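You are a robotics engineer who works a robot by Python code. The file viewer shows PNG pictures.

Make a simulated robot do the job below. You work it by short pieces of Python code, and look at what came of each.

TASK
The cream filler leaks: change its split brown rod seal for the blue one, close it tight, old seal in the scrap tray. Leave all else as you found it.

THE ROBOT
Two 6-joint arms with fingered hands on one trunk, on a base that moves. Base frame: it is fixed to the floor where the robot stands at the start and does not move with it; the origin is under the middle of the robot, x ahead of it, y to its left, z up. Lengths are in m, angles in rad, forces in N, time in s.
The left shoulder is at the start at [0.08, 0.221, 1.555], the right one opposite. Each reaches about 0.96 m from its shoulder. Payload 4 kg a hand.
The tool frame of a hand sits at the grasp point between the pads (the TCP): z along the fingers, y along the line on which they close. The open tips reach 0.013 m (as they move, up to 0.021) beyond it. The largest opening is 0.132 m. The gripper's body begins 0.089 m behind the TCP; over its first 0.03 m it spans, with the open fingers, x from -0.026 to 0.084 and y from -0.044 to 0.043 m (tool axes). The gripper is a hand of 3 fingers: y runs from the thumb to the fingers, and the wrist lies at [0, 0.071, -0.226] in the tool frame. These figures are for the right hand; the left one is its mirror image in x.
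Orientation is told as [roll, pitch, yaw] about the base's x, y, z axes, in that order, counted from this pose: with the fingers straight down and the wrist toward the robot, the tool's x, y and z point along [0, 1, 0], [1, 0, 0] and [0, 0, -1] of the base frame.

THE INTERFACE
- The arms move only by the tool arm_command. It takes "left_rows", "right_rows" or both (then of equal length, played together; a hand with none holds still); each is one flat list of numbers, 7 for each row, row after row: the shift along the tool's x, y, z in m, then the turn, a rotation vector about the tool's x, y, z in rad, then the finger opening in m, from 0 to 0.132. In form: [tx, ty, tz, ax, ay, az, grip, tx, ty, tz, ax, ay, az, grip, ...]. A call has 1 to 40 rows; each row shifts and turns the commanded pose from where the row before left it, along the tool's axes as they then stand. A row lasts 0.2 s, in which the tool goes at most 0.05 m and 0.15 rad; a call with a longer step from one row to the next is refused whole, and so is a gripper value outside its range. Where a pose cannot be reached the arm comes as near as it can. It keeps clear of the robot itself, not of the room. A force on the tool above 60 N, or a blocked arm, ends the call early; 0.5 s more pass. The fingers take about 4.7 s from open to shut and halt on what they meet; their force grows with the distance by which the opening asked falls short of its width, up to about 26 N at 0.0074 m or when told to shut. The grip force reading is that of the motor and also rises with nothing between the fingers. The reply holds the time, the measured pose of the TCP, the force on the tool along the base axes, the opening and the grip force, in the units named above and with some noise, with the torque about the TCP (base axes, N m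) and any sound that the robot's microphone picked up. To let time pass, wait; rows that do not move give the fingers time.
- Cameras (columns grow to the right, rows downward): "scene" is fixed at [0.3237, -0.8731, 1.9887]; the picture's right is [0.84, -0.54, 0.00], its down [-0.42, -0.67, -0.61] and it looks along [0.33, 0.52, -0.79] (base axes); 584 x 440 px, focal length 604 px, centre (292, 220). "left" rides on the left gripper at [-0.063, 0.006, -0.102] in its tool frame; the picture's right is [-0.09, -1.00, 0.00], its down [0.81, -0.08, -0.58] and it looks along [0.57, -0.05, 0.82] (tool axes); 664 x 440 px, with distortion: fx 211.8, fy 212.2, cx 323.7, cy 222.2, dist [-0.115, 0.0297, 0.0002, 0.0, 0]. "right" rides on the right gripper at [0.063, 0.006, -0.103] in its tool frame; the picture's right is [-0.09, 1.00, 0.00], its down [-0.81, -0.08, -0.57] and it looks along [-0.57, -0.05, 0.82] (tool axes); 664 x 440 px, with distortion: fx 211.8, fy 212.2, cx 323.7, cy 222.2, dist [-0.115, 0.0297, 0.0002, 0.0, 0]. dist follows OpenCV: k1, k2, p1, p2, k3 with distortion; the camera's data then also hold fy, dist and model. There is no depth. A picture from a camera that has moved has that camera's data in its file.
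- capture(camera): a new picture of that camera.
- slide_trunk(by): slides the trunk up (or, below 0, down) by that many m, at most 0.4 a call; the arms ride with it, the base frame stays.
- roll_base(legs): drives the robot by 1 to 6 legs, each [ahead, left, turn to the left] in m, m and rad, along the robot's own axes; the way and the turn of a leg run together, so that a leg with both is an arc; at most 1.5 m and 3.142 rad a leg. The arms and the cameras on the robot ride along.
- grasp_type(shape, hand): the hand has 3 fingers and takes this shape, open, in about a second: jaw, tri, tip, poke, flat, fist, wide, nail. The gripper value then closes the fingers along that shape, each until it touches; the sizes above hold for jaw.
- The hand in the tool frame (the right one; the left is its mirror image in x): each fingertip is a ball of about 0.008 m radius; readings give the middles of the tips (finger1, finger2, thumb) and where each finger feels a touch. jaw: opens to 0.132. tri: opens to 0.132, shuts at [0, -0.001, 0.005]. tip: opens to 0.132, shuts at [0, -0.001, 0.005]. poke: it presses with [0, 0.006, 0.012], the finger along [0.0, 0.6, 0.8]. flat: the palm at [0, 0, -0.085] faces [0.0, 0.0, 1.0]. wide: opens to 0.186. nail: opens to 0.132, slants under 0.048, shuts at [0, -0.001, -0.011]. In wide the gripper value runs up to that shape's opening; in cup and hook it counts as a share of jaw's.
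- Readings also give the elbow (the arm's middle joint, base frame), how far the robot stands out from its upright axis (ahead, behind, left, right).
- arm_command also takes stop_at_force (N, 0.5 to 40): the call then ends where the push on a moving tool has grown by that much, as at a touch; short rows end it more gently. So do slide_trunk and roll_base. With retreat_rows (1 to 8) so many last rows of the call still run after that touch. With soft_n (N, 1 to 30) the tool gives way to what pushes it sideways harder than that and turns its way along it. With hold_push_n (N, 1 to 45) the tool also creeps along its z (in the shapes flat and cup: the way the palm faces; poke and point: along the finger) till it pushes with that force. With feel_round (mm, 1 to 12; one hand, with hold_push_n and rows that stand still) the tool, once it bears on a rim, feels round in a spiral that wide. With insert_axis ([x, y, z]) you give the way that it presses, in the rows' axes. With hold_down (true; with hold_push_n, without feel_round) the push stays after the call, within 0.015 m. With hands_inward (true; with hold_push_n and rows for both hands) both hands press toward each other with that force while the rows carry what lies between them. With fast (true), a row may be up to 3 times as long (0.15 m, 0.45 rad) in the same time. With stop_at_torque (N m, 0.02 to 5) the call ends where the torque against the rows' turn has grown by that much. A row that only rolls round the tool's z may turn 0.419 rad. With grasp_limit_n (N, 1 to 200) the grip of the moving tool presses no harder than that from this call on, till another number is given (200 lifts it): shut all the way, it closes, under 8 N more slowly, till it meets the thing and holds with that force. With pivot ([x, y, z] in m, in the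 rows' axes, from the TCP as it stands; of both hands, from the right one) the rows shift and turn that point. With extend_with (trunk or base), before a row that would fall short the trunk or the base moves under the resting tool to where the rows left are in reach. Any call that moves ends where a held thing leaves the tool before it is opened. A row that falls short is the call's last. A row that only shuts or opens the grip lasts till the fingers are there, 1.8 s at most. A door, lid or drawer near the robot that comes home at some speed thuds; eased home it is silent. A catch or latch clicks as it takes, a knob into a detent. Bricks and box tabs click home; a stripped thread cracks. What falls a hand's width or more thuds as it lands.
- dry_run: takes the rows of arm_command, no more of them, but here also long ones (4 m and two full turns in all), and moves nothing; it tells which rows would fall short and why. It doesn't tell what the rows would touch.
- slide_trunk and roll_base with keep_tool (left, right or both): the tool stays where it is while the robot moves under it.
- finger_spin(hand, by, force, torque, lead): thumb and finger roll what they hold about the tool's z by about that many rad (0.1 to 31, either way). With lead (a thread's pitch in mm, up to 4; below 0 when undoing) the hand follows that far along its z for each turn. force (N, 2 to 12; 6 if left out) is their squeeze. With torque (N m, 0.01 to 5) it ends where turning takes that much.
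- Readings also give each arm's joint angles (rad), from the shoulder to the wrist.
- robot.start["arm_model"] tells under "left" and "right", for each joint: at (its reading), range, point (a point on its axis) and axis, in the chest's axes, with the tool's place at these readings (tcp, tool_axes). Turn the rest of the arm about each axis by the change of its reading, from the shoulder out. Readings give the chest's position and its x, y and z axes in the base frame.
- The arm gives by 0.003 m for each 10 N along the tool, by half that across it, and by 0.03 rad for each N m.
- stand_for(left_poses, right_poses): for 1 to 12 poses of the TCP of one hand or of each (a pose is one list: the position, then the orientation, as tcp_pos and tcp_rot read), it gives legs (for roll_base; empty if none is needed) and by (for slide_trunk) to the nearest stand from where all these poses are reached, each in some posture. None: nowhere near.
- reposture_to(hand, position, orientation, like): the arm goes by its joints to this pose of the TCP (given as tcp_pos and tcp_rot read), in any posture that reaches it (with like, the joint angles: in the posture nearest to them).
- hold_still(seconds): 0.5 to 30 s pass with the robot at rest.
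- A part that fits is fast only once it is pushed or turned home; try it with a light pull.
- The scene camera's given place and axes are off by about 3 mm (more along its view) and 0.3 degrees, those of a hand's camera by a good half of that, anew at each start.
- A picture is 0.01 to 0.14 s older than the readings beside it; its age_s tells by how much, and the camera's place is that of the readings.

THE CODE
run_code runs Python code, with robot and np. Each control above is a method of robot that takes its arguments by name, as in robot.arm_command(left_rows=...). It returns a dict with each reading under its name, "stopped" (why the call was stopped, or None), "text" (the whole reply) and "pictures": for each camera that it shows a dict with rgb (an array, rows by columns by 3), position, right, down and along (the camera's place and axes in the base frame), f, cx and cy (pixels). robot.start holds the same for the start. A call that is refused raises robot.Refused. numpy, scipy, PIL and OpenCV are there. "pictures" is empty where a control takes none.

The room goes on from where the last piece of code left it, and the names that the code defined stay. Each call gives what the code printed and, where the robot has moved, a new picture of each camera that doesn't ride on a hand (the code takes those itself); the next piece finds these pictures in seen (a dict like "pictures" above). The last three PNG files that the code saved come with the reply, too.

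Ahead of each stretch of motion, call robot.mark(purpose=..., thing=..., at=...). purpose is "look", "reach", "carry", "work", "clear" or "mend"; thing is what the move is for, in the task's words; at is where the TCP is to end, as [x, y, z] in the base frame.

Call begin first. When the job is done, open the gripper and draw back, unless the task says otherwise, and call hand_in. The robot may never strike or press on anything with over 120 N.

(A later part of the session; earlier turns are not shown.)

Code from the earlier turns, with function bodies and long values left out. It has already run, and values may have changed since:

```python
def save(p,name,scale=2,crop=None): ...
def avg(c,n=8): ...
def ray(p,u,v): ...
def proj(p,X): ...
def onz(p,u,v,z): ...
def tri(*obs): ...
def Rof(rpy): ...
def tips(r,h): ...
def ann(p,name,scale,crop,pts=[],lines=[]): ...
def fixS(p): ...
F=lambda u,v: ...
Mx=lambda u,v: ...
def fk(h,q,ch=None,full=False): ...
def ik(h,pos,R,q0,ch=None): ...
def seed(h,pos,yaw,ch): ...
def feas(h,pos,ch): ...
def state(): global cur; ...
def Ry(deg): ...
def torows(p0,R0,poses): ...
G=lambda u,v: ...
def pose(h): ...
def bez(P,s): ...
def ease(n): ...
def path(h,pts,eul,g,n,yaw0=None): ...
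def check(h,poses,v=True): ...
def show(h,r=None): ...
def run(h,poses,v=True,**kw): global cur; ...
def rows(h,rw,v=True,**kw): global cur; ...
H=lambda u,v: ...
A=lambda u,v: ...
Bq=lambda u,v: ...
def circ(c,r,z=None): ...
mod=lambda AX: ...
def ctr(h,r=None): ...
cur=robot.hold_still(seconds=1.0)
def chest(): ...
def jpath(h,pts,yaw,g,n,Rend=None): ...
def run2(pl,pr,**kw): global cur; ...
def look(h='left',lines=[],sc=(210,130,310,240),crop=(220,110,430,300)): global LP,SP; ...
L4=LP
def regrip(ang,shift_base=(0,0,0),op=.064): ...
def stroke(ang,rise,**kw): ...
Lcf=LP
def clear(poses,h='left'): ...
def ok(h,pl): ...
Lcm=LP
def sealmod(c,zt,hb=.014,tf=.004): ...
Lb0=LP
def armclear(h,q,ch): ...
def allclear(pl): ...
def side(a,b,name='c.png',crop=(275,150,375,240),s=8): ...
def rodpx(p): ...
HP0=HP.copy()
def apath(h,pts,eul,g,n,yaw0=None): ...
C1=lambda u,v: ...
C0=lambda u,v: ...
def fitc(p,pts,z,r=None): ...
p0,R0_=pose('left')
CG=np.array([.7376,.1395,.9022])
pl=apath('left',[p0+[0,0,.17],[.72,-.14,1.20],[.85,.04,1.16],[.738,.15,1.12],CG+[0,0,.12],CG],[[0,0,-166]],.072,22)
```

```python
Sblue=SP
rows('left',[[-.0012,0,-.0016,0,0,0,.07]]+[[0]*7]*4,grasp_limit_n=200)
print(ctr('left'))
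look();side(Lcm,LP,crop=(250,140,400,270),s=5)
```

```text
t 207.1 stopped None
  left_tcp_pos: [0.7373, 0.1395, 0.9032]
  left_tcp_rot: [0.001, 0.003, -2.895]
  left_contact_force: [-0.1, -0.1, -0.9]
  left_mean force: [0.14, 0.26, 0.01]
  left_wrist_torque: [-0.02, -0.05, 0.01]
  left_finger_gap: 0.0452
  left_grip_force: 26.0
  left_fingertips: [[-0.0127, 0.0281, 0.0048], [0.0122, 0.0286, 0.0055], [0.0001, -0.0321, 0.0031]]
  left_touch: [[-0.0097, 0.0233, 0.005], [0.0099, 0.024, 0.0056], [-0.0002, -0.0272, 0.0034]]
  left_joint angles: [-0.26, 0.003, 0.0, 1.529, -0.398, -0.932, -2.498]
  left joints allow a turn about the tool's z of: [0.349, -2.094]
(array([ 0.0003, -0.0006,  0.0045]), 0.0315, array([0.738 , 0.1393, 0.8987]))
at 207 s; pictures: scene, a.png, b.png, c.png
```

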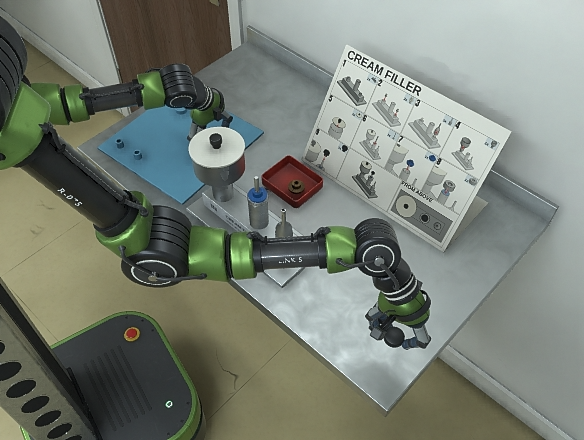

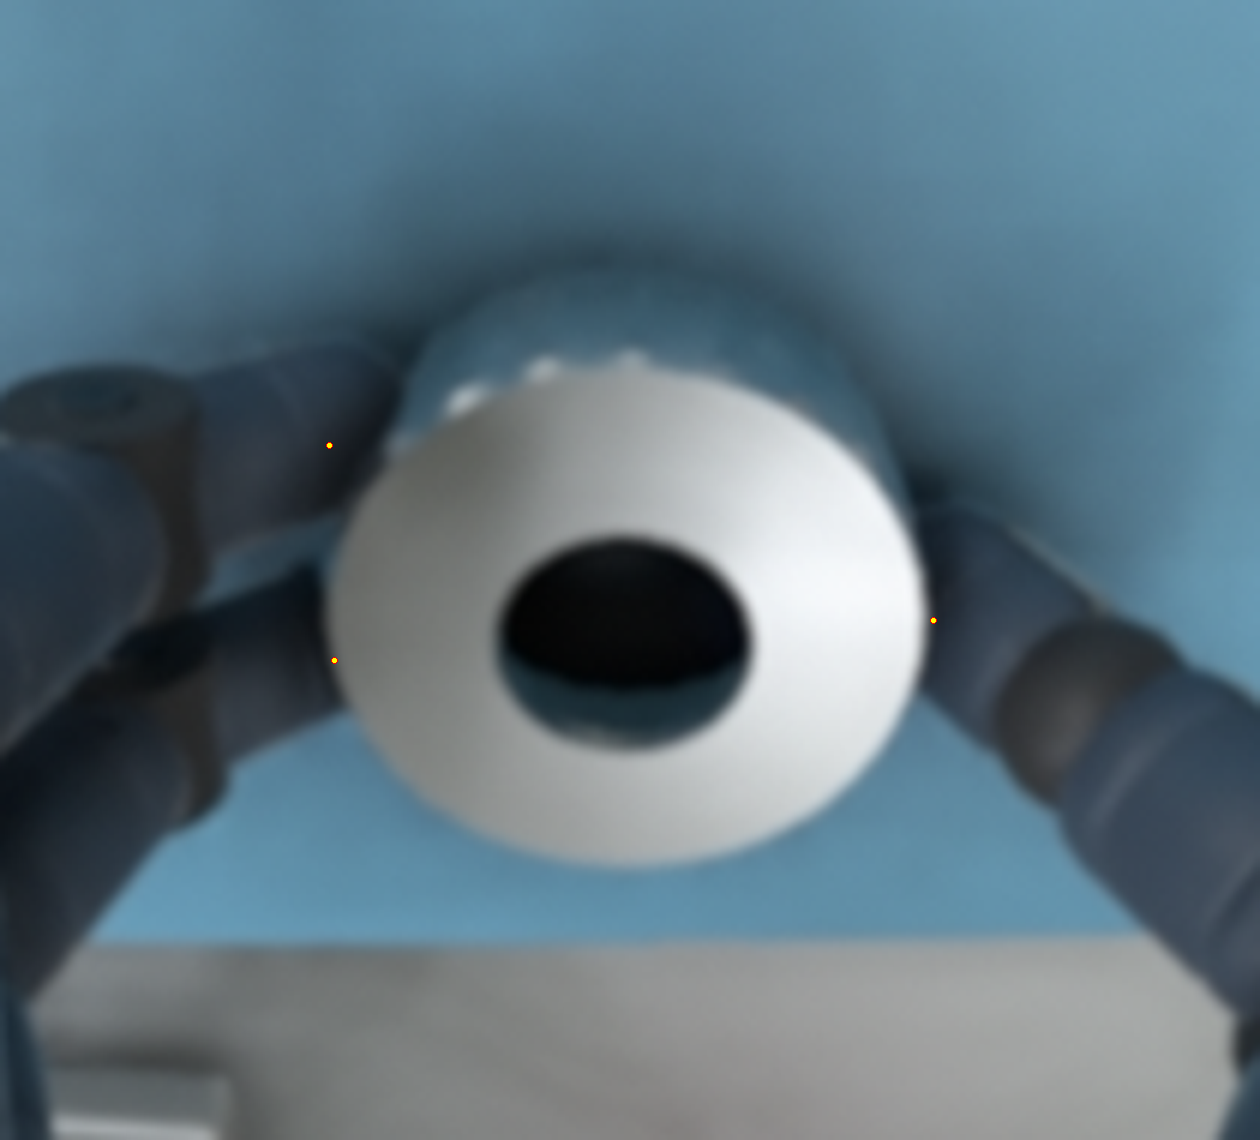

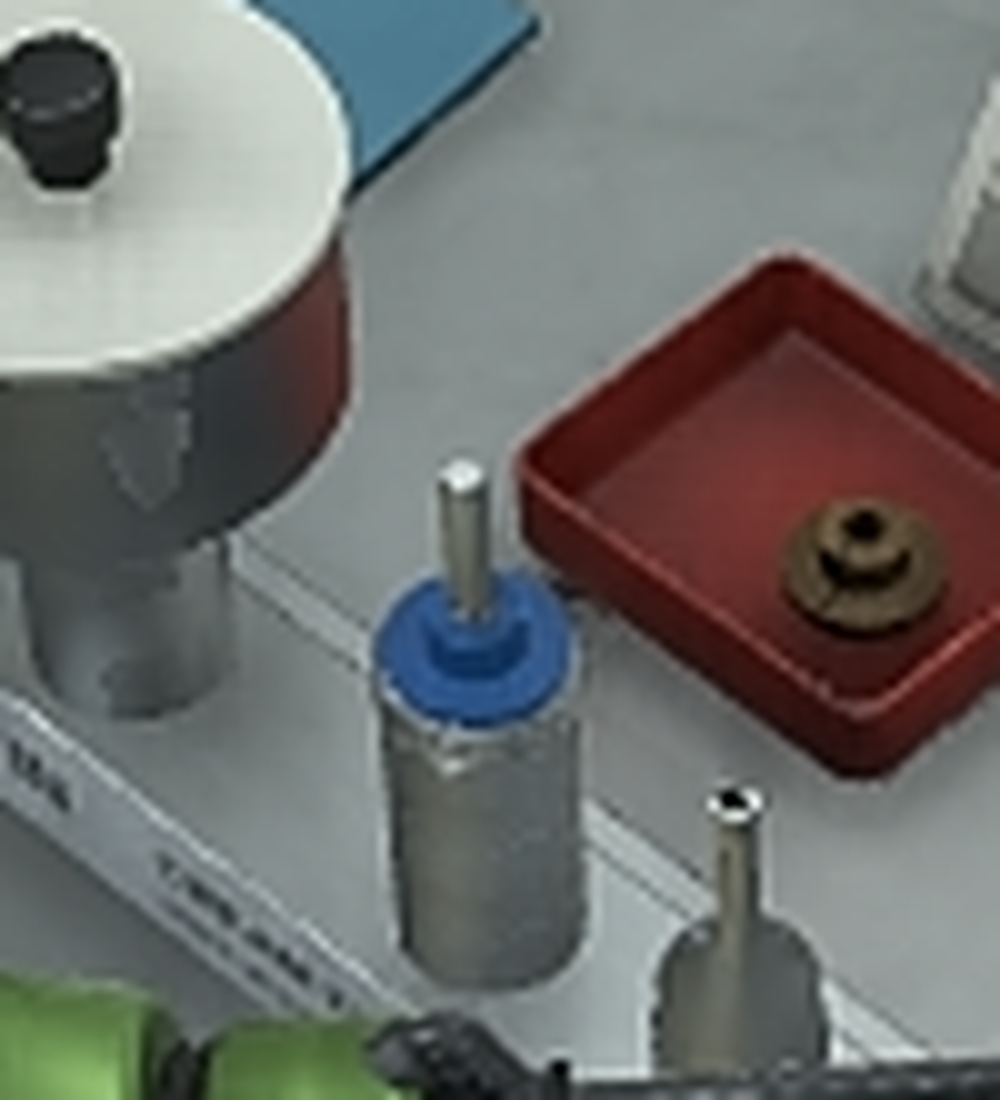

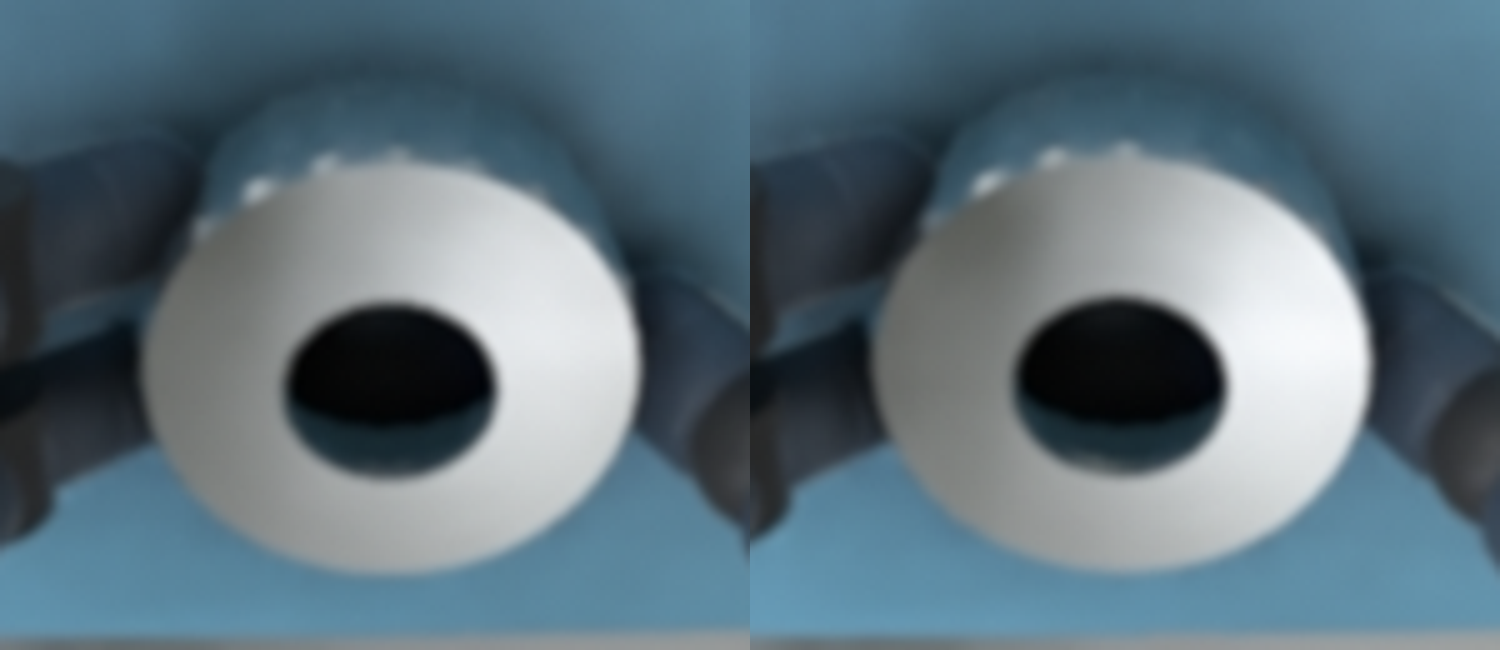

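```python
p0,R0_=pose('left')
AX=np.array([.6945,-.1625]);PV=[.0002,-.0005,0]
cpos=lambda z,yaw:np.r_[AX,z]-Ry(yaw)@PV
E=cpos(1.11,-152)
pl=apath('left',[p0+[0,.01,.18],[.83,.04,1.16],[.77,-.13,1.19],E+[0,0,.09],E+[0,0,.05],E],[[0,0,-170],[0,0,-170],[0,0,-152]],0,21)[:-2]
pl+=[(cpos(z,y),Ry(y),0) for z,y in[(1.108,-149),(1.093,-143),(1.08,-137),(1.069,-132),(1.062,-128),(1.058,-126)]]
print(np.array([p for p,R,g in pl[-10:]]))
if allclear(pl)>.01 and ok('left',pl):
    robot.mark(purpose='carry',thing='screw cap',at=cpos(1.034,-118).tolist())
    run('left',pl);print(ctr('left'))
    look(lines=[circ([*AX,1.085],.004)]);side(Lcf,LP,crop=(260,120,390,290),s=6)
```

```text
[[ 0.7278 -0.1256  1.1746]
 [ 0.7097 -0.149   1.1674]
 [ 0.697  -0.1606  1.1466]
 [ 0.6942 -0.1624  1.1269]
 [ 0.694  -0.1626  1.108 ]
 [ 0.694  -0.1626  1.093 ]
 [ 0.694  -0.1627  1.08  ]
 [ 0.694  -0.1627  1.069 ]
 [ 0.694  -0.1628  1.062 ]
 [ 0.694  -0.1628  1.058 ]]
[0.063 0.076 0.049] {'hopper': np.float64(0.009), 'lidknob': np.float64(0.038), 'rod': np.float64(0.022), 'nozzle': np.float64(0.01)} 0.03075077026781101 [-0.89  0.53  0.    1.24 -0.71 -1.9  -1.5 ]
at 207 s; pictures: none, as the robot has not moved
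```

```python
print(clear(pl[:-4]))
if ok('left',pl):
    robot.mark(purpose='carry',thing='screw cap',at=cpos(1.034,-118).tolist())
    run('left',pl);print(ctr('left'))
    look(lines=[circ([*AX,1.085],.004)]);side(Lcf,LP,crop=(260,120,390,290),s=6)
```

```text
{'hopper': np.float64(0.02), 'lidknob': np.float64(0.038), 'rod': np.float64(0.022), 'nozzle': np.float64(0.042)}
t 212.6 stopped None
  left_tcp_pos: [0.6928, -0.1618, 1.0588]
  left_tcp_rot: [0.001, -0.004, -2.202]
  left_contact_force: [-0.4, -0.1, -2.2]
  left_wrist_torque: [0.0, 0.03, -0.04]
  left_finger_gap: 0.0454
  left_grip_force: 25.9
  left_fingertips: [[-0.0127, 0.0281, 0.0048], [0.0122, 0.0286, 0.0055], [0.0001, -0.0321, 0.0031]]
  left_touch: [[-0.0095, 0.0234, 0.0047], [0.01, 0.024, 0.0056], [0.0004, -0.027, 0.003]]
  left_joint angles: [-0.895, 0.517, 0.0, 1.278, -0.714, -1.908, -1.513]
  left joints allow a turn about the tool's z of: [1.571, -0.175]
(array([ 0.0003, -0.0006,  0.0045]), 0.0315, array([ 0.6934, -0.1615,  1.0543]))
at 213 s; pictures: scene, a.png, b.png, c.png
```

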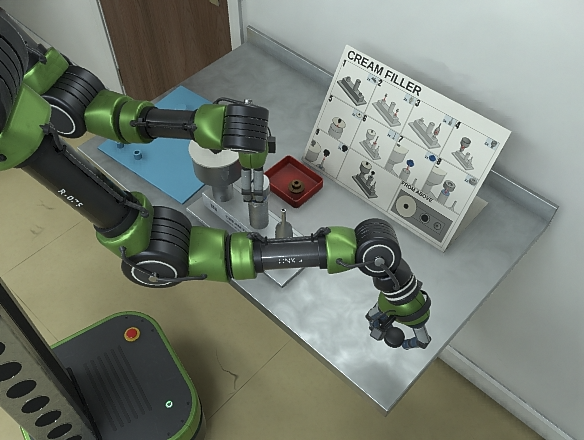

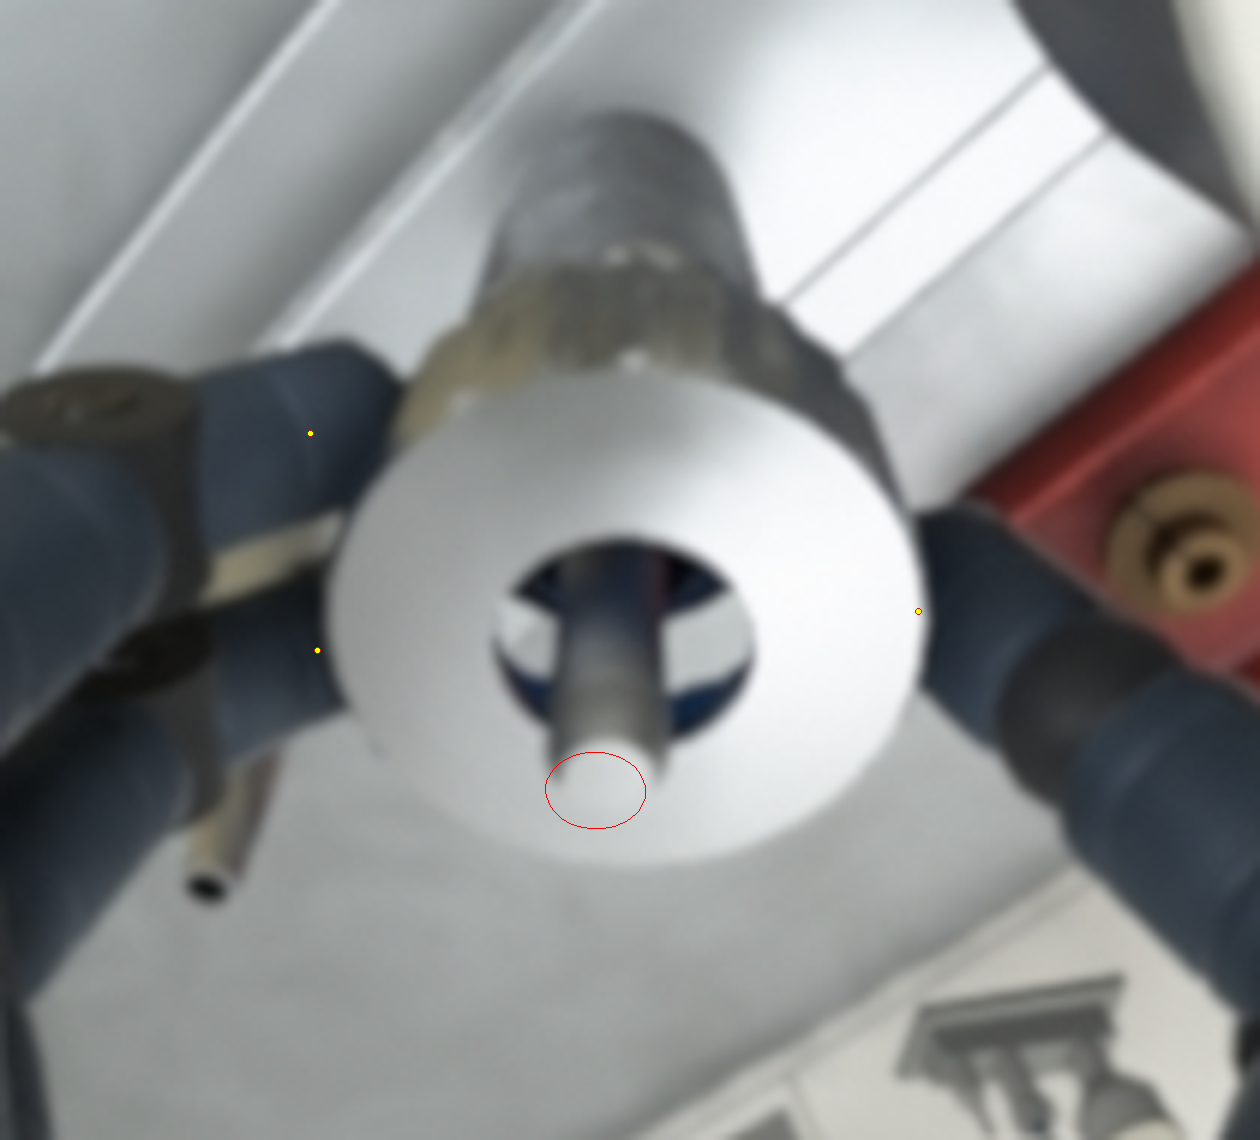

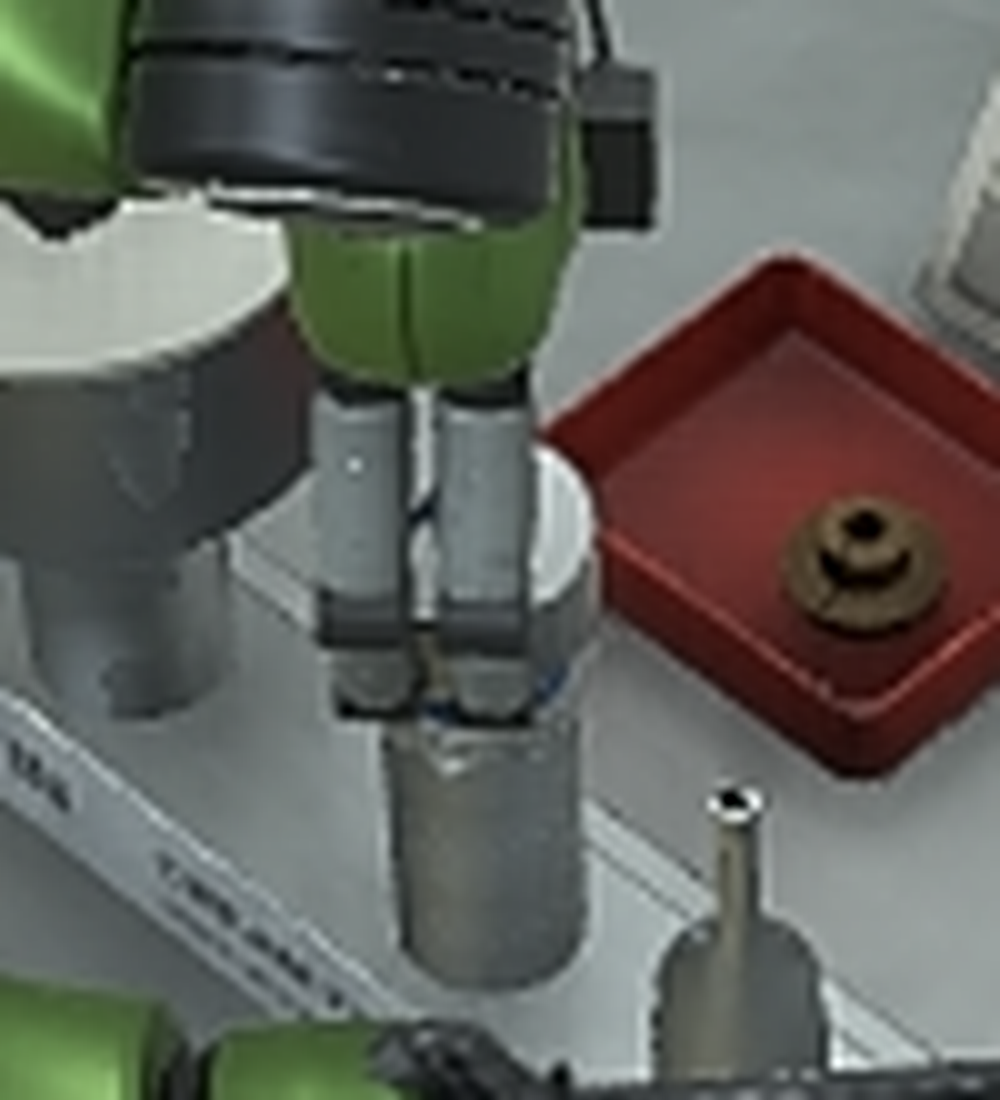

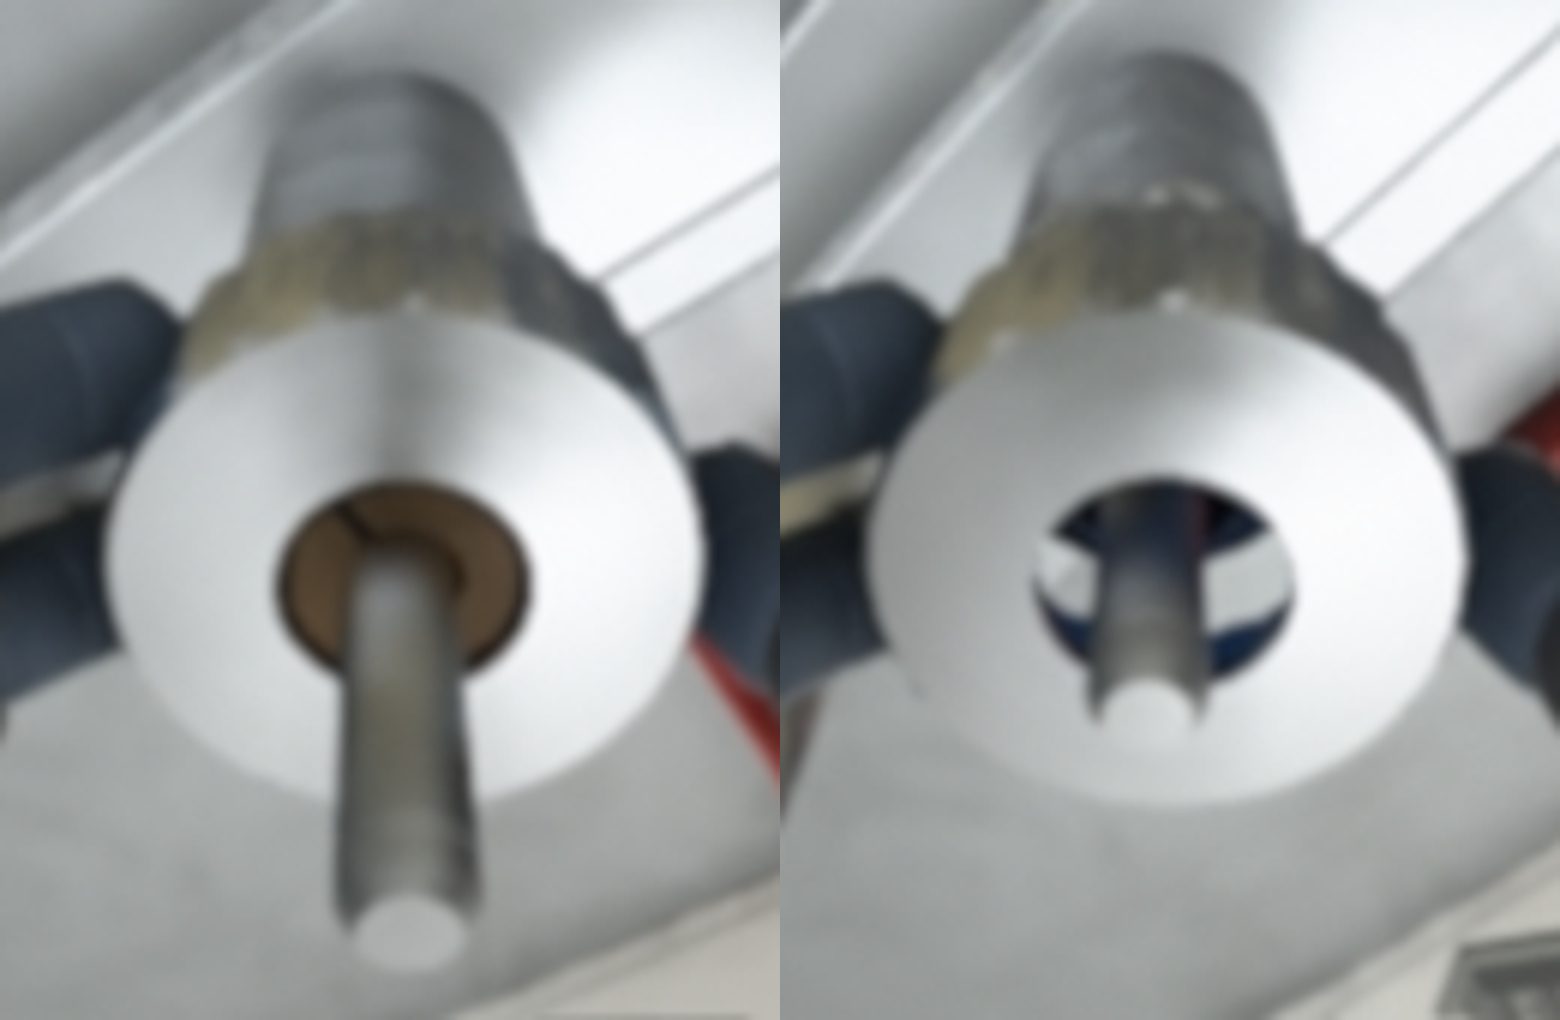

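```python
print('now',onz(LP,*C0(625,642),1.0658),onz(LP,*C0(609,775),1.085),'ref',onz(Lcf,*C0(644,647),1.0443),onz(Lcf,*C0(650,994),1.085))
rw=[[.0002,.0004,.003,0,0,-.05,0],[.0001,.0003,.003,0,0,-.05,0],[0,0,.0025,0,0,-.05,0]]+[[0,0,.002,0,0,0,0]]*11
rows('left',rw,pivot=PV,stop_at_force=5);print(ctr('left'))
look();side(Lcf,LP,crop=(260,120,390,290),s=6)
```

```text
now [ 0.6943 -0.1597  1.0658] [ 0.6936 -0.1607  1.085 ] ref [ 0.6955 -0.1621  1.0443] [ 0.6953 -0.1623  1.085 ]
t 216.1 stopped stopped in row 14 (left hand): the force on the tool changed by as much as was asked; the commanded pose now lies on the row's line, as far along as the tool got
  left_tcp_pos: [0.6931, -0.1627, 1.0341]
  left_tcp_rot: [-0.005, -0.007, -2.049]
  left_contact_force: [1.0, -0.5, 0.8]
  left_wrist_torque: [-0.1, 0.02, 0.02]
  left_finger_gap: 0.0455
  left_grip_force: 26.1
  left_fingertips: [[-0.0127, 0.0281, 0.0048], [0.0122, 0.0283, 0.005], [0.0001, -0.0321, 0.0031]]
  left_touch: [[-0.0103, 0.0232, 0.0049], [0.0096, 0.0239, 0.0051], [-0.0001, -0.0268, 0.004]]
  left_joint angles: [-0.89, 0.55, 0.0, 1.15, -0.674, -1.93, -1.332]
  left joints allow a turn about the tool's z of: [1.745, -0.175]
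  stopped in row 14 (left hand): the force on the tool changed by as much as was asked; the commanded pose now lies on the row's line, as far along as the tool got
(array([-0.    , -0.0007,  0.0043]), 0.0314, array([ 0.6934, -0.1621,  1.0298]))
at 216 s; pictures: scene, a.png, b.png, c.png
```

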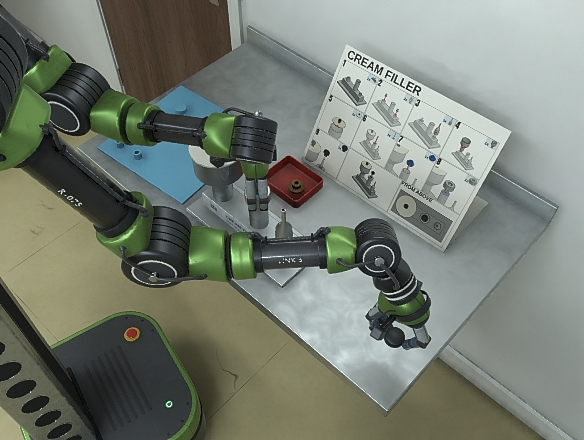

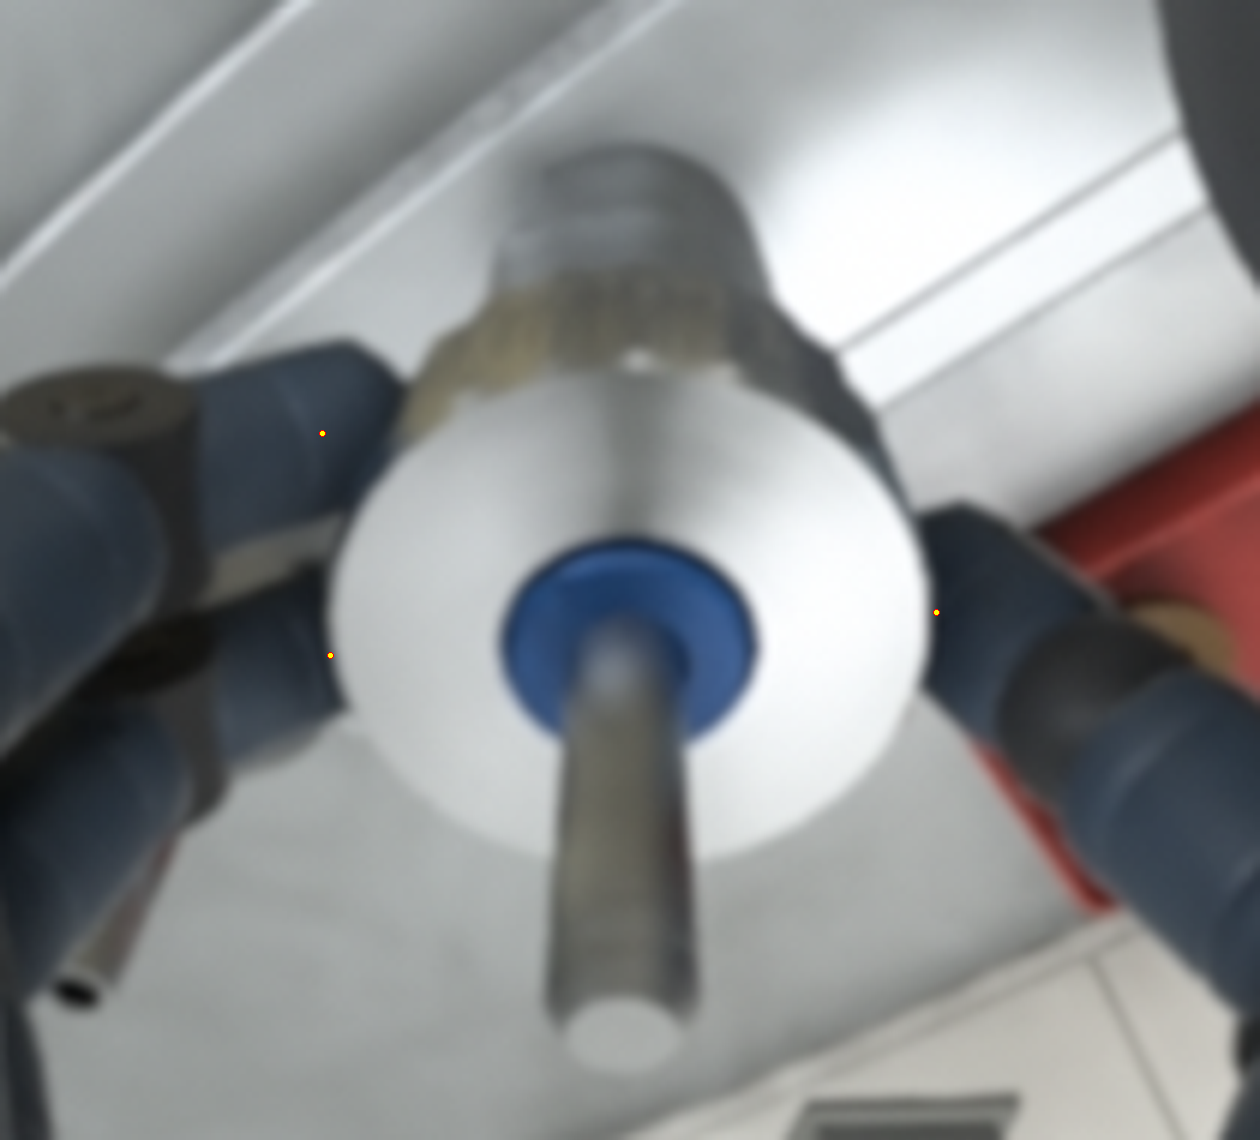

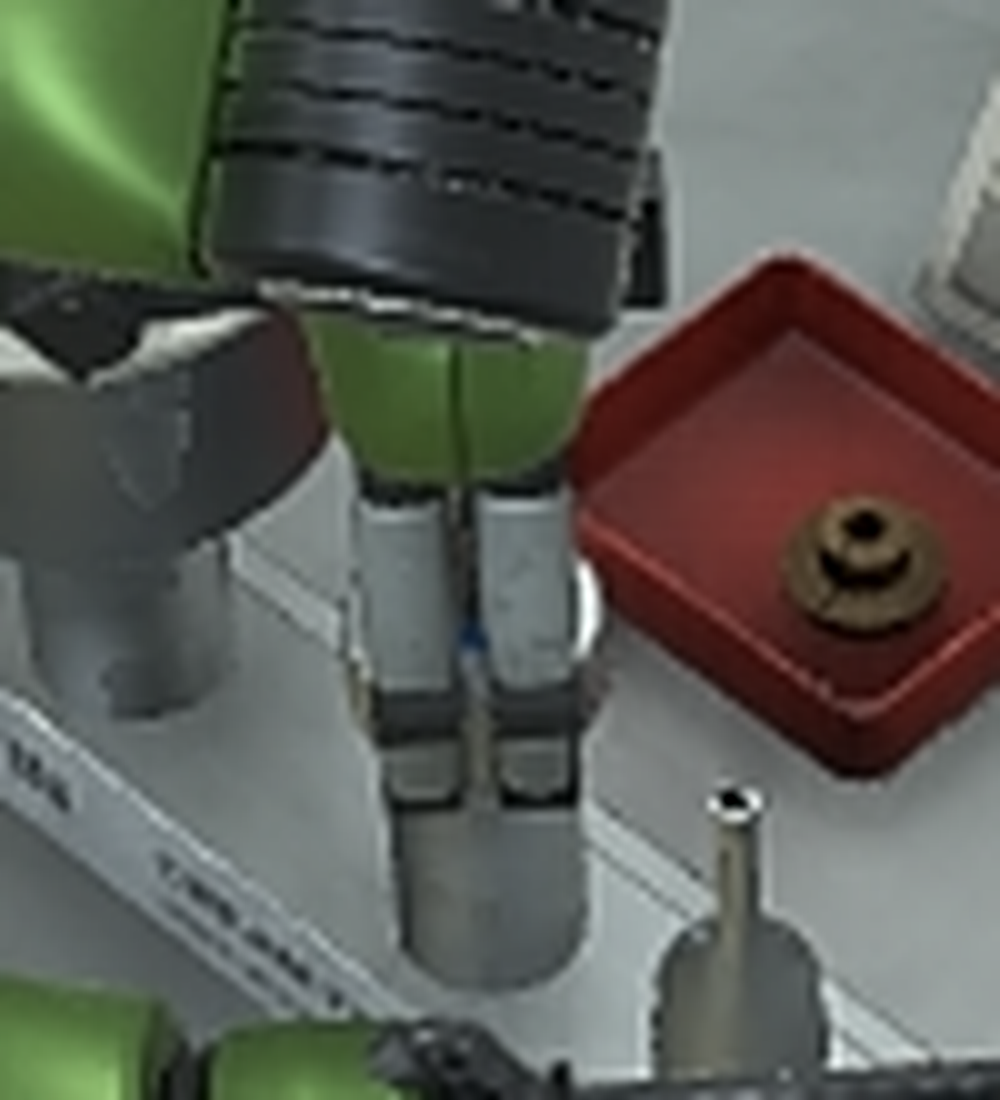

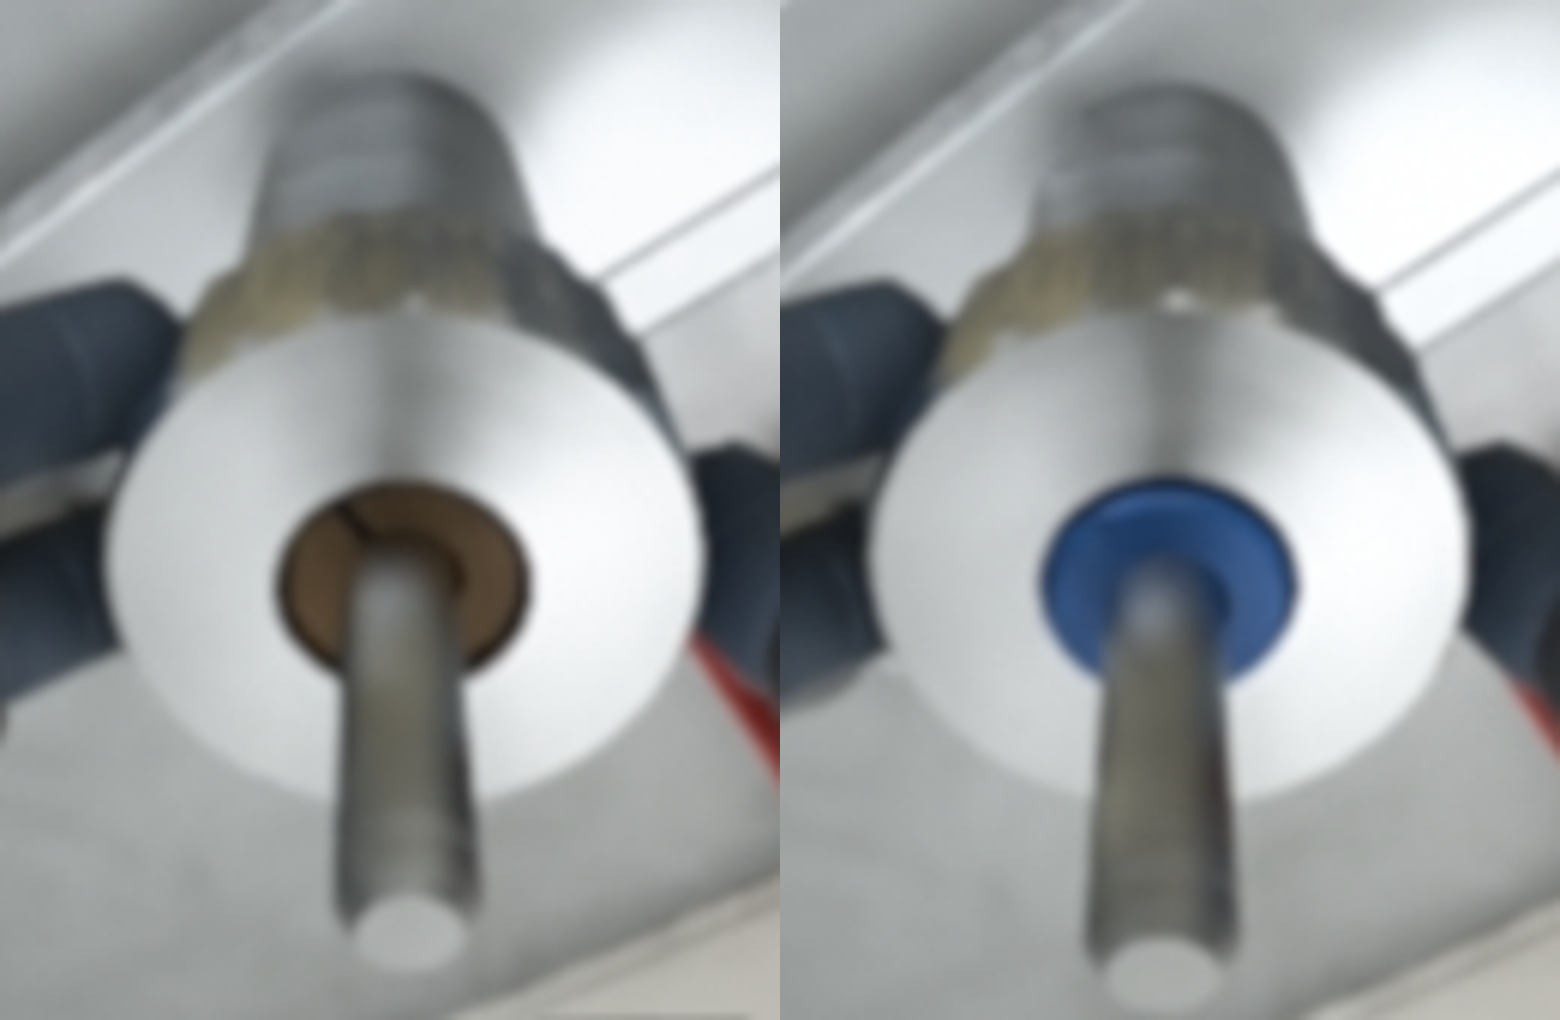

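```python
robot.mark(purpose='work',thing='screw cap',at=[.6935,-.162,1.028])
Lc0=LP
stroke(1.51,.0014,stop_at_torque=.35);tot=1.51
print(ctr('left'))
if cur['stopped'] is None:
    regrip(-1.535,(0,0,.001));print(ctr('left'))
    stroke(1.535,.0013,stop_at_torque=.35);tot+=1.535
look();side(L4,LP,crop=(260,120,390,300),s=6)
```

```text
t 219.1 stopped None
  left_tcp_pos: [0.6939, -0.1621, 1.0344]
  left_tcp_rot: [0.002, -0.001, 2.723]
  left_contact_force: [0.4, 1.9, -3.2]
  left_mean force: [-0.13, 0.37, -3.5]
  left_wrist_torque: [0.04, -0.02, 0.04]
  left_finger_gap: 0.0453
  left_grip_force: 26.4
  left_fingertips: [[-0.0112, 0.0263, 0.0042], [0.0122, 0.0283, 0.005], [-0.0003, -0.0326, 0.0033]]
  left_touch: [[-0.0105, 0.0231, 0.005], [0.0096, 0.0236, 0.0045], [-0.0003, -0.0272, 0.0038]]
  left_joint angles: [-0.822, 0.284, 0.0, 1.559, -0.272, -1.196, -2.723]
  left joints allow a turn about the tool's z of: [0.175, -1.571]
(array([ 0.003 , -0.0015,  0.0042]), 0.0312, array([ 0.6941, -0.1654,  1.0302]))
t 223.7 stopped None
  left_tcp_pos: [0.6939, -0.1636, 1.0348]
  left_tcp_rot: [-0.003, -0.002, -2.025]
  left_contact_force: [1.0, 1.9, -0.4]
  left_mean force: [0.94, 0.71, -0.44]
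  left_wrist_torque: [-0.06, 0.01, 0.04]
  left_finger_gap: 0.0455
  left_grip_force: 26.2
  left_fingertips: [[-0.0125, 0.0293, 0.0049], [0.0121, 0.0298, 0.0052], [-0.0007, -0.0318, 0.0024]]
  left_touch: [[-0.01, 0.0237, 0.0046], [0.009, 0.0251, 0.0043], [0.0001, -0.0263, 0.0024]]
  left_joint angles: [-0.89, 0.553, 0.0, 1.148, -0.675, -1.946, -1.311]
  left joints allow a turn about the tool's z of: [1.745, 0.0]
(array([0.0004, 0.0001, 0.0042]), 0.0319, array([ 0.6942, -0.1639,  1.0306]))
t 226.9 stopped None
  left_tcp_pos: [0.6948, -0.1622, 1.0353]
  left_tcp_rot: [0.0, -0.006, 2.724]
  left_contact_force: [2.3, 0.2, -2.8]
  left_mean force: [2.53, -0.13, -2.38]
  left_wrist_torque: [0.01, 0.03, 0.05]
  left_finger_gap: 0.0453
  left_grip_force: 25.9
  left_fingertips: [[-0.0125, 0.0293, 0.0049], [0.0121, 0.0298, 0.0052], [-0.0007, -0.0318, 0.0024]]
  left_touch: [[-0.0106, 0.0244, 0.0057], [0.0079, 0.0244, 0.0047], [0.0004, -0.0264, 0.0024]]
  left_joint angles: [-0.822, 0.288, 0.0, 1.557, -0.271, -1.204, -2.726]
  left joints allow a turn about the tool's z of: [0.175, -1.571]
at 227 s; pictures: scene, a.png, b.png, c.png
```

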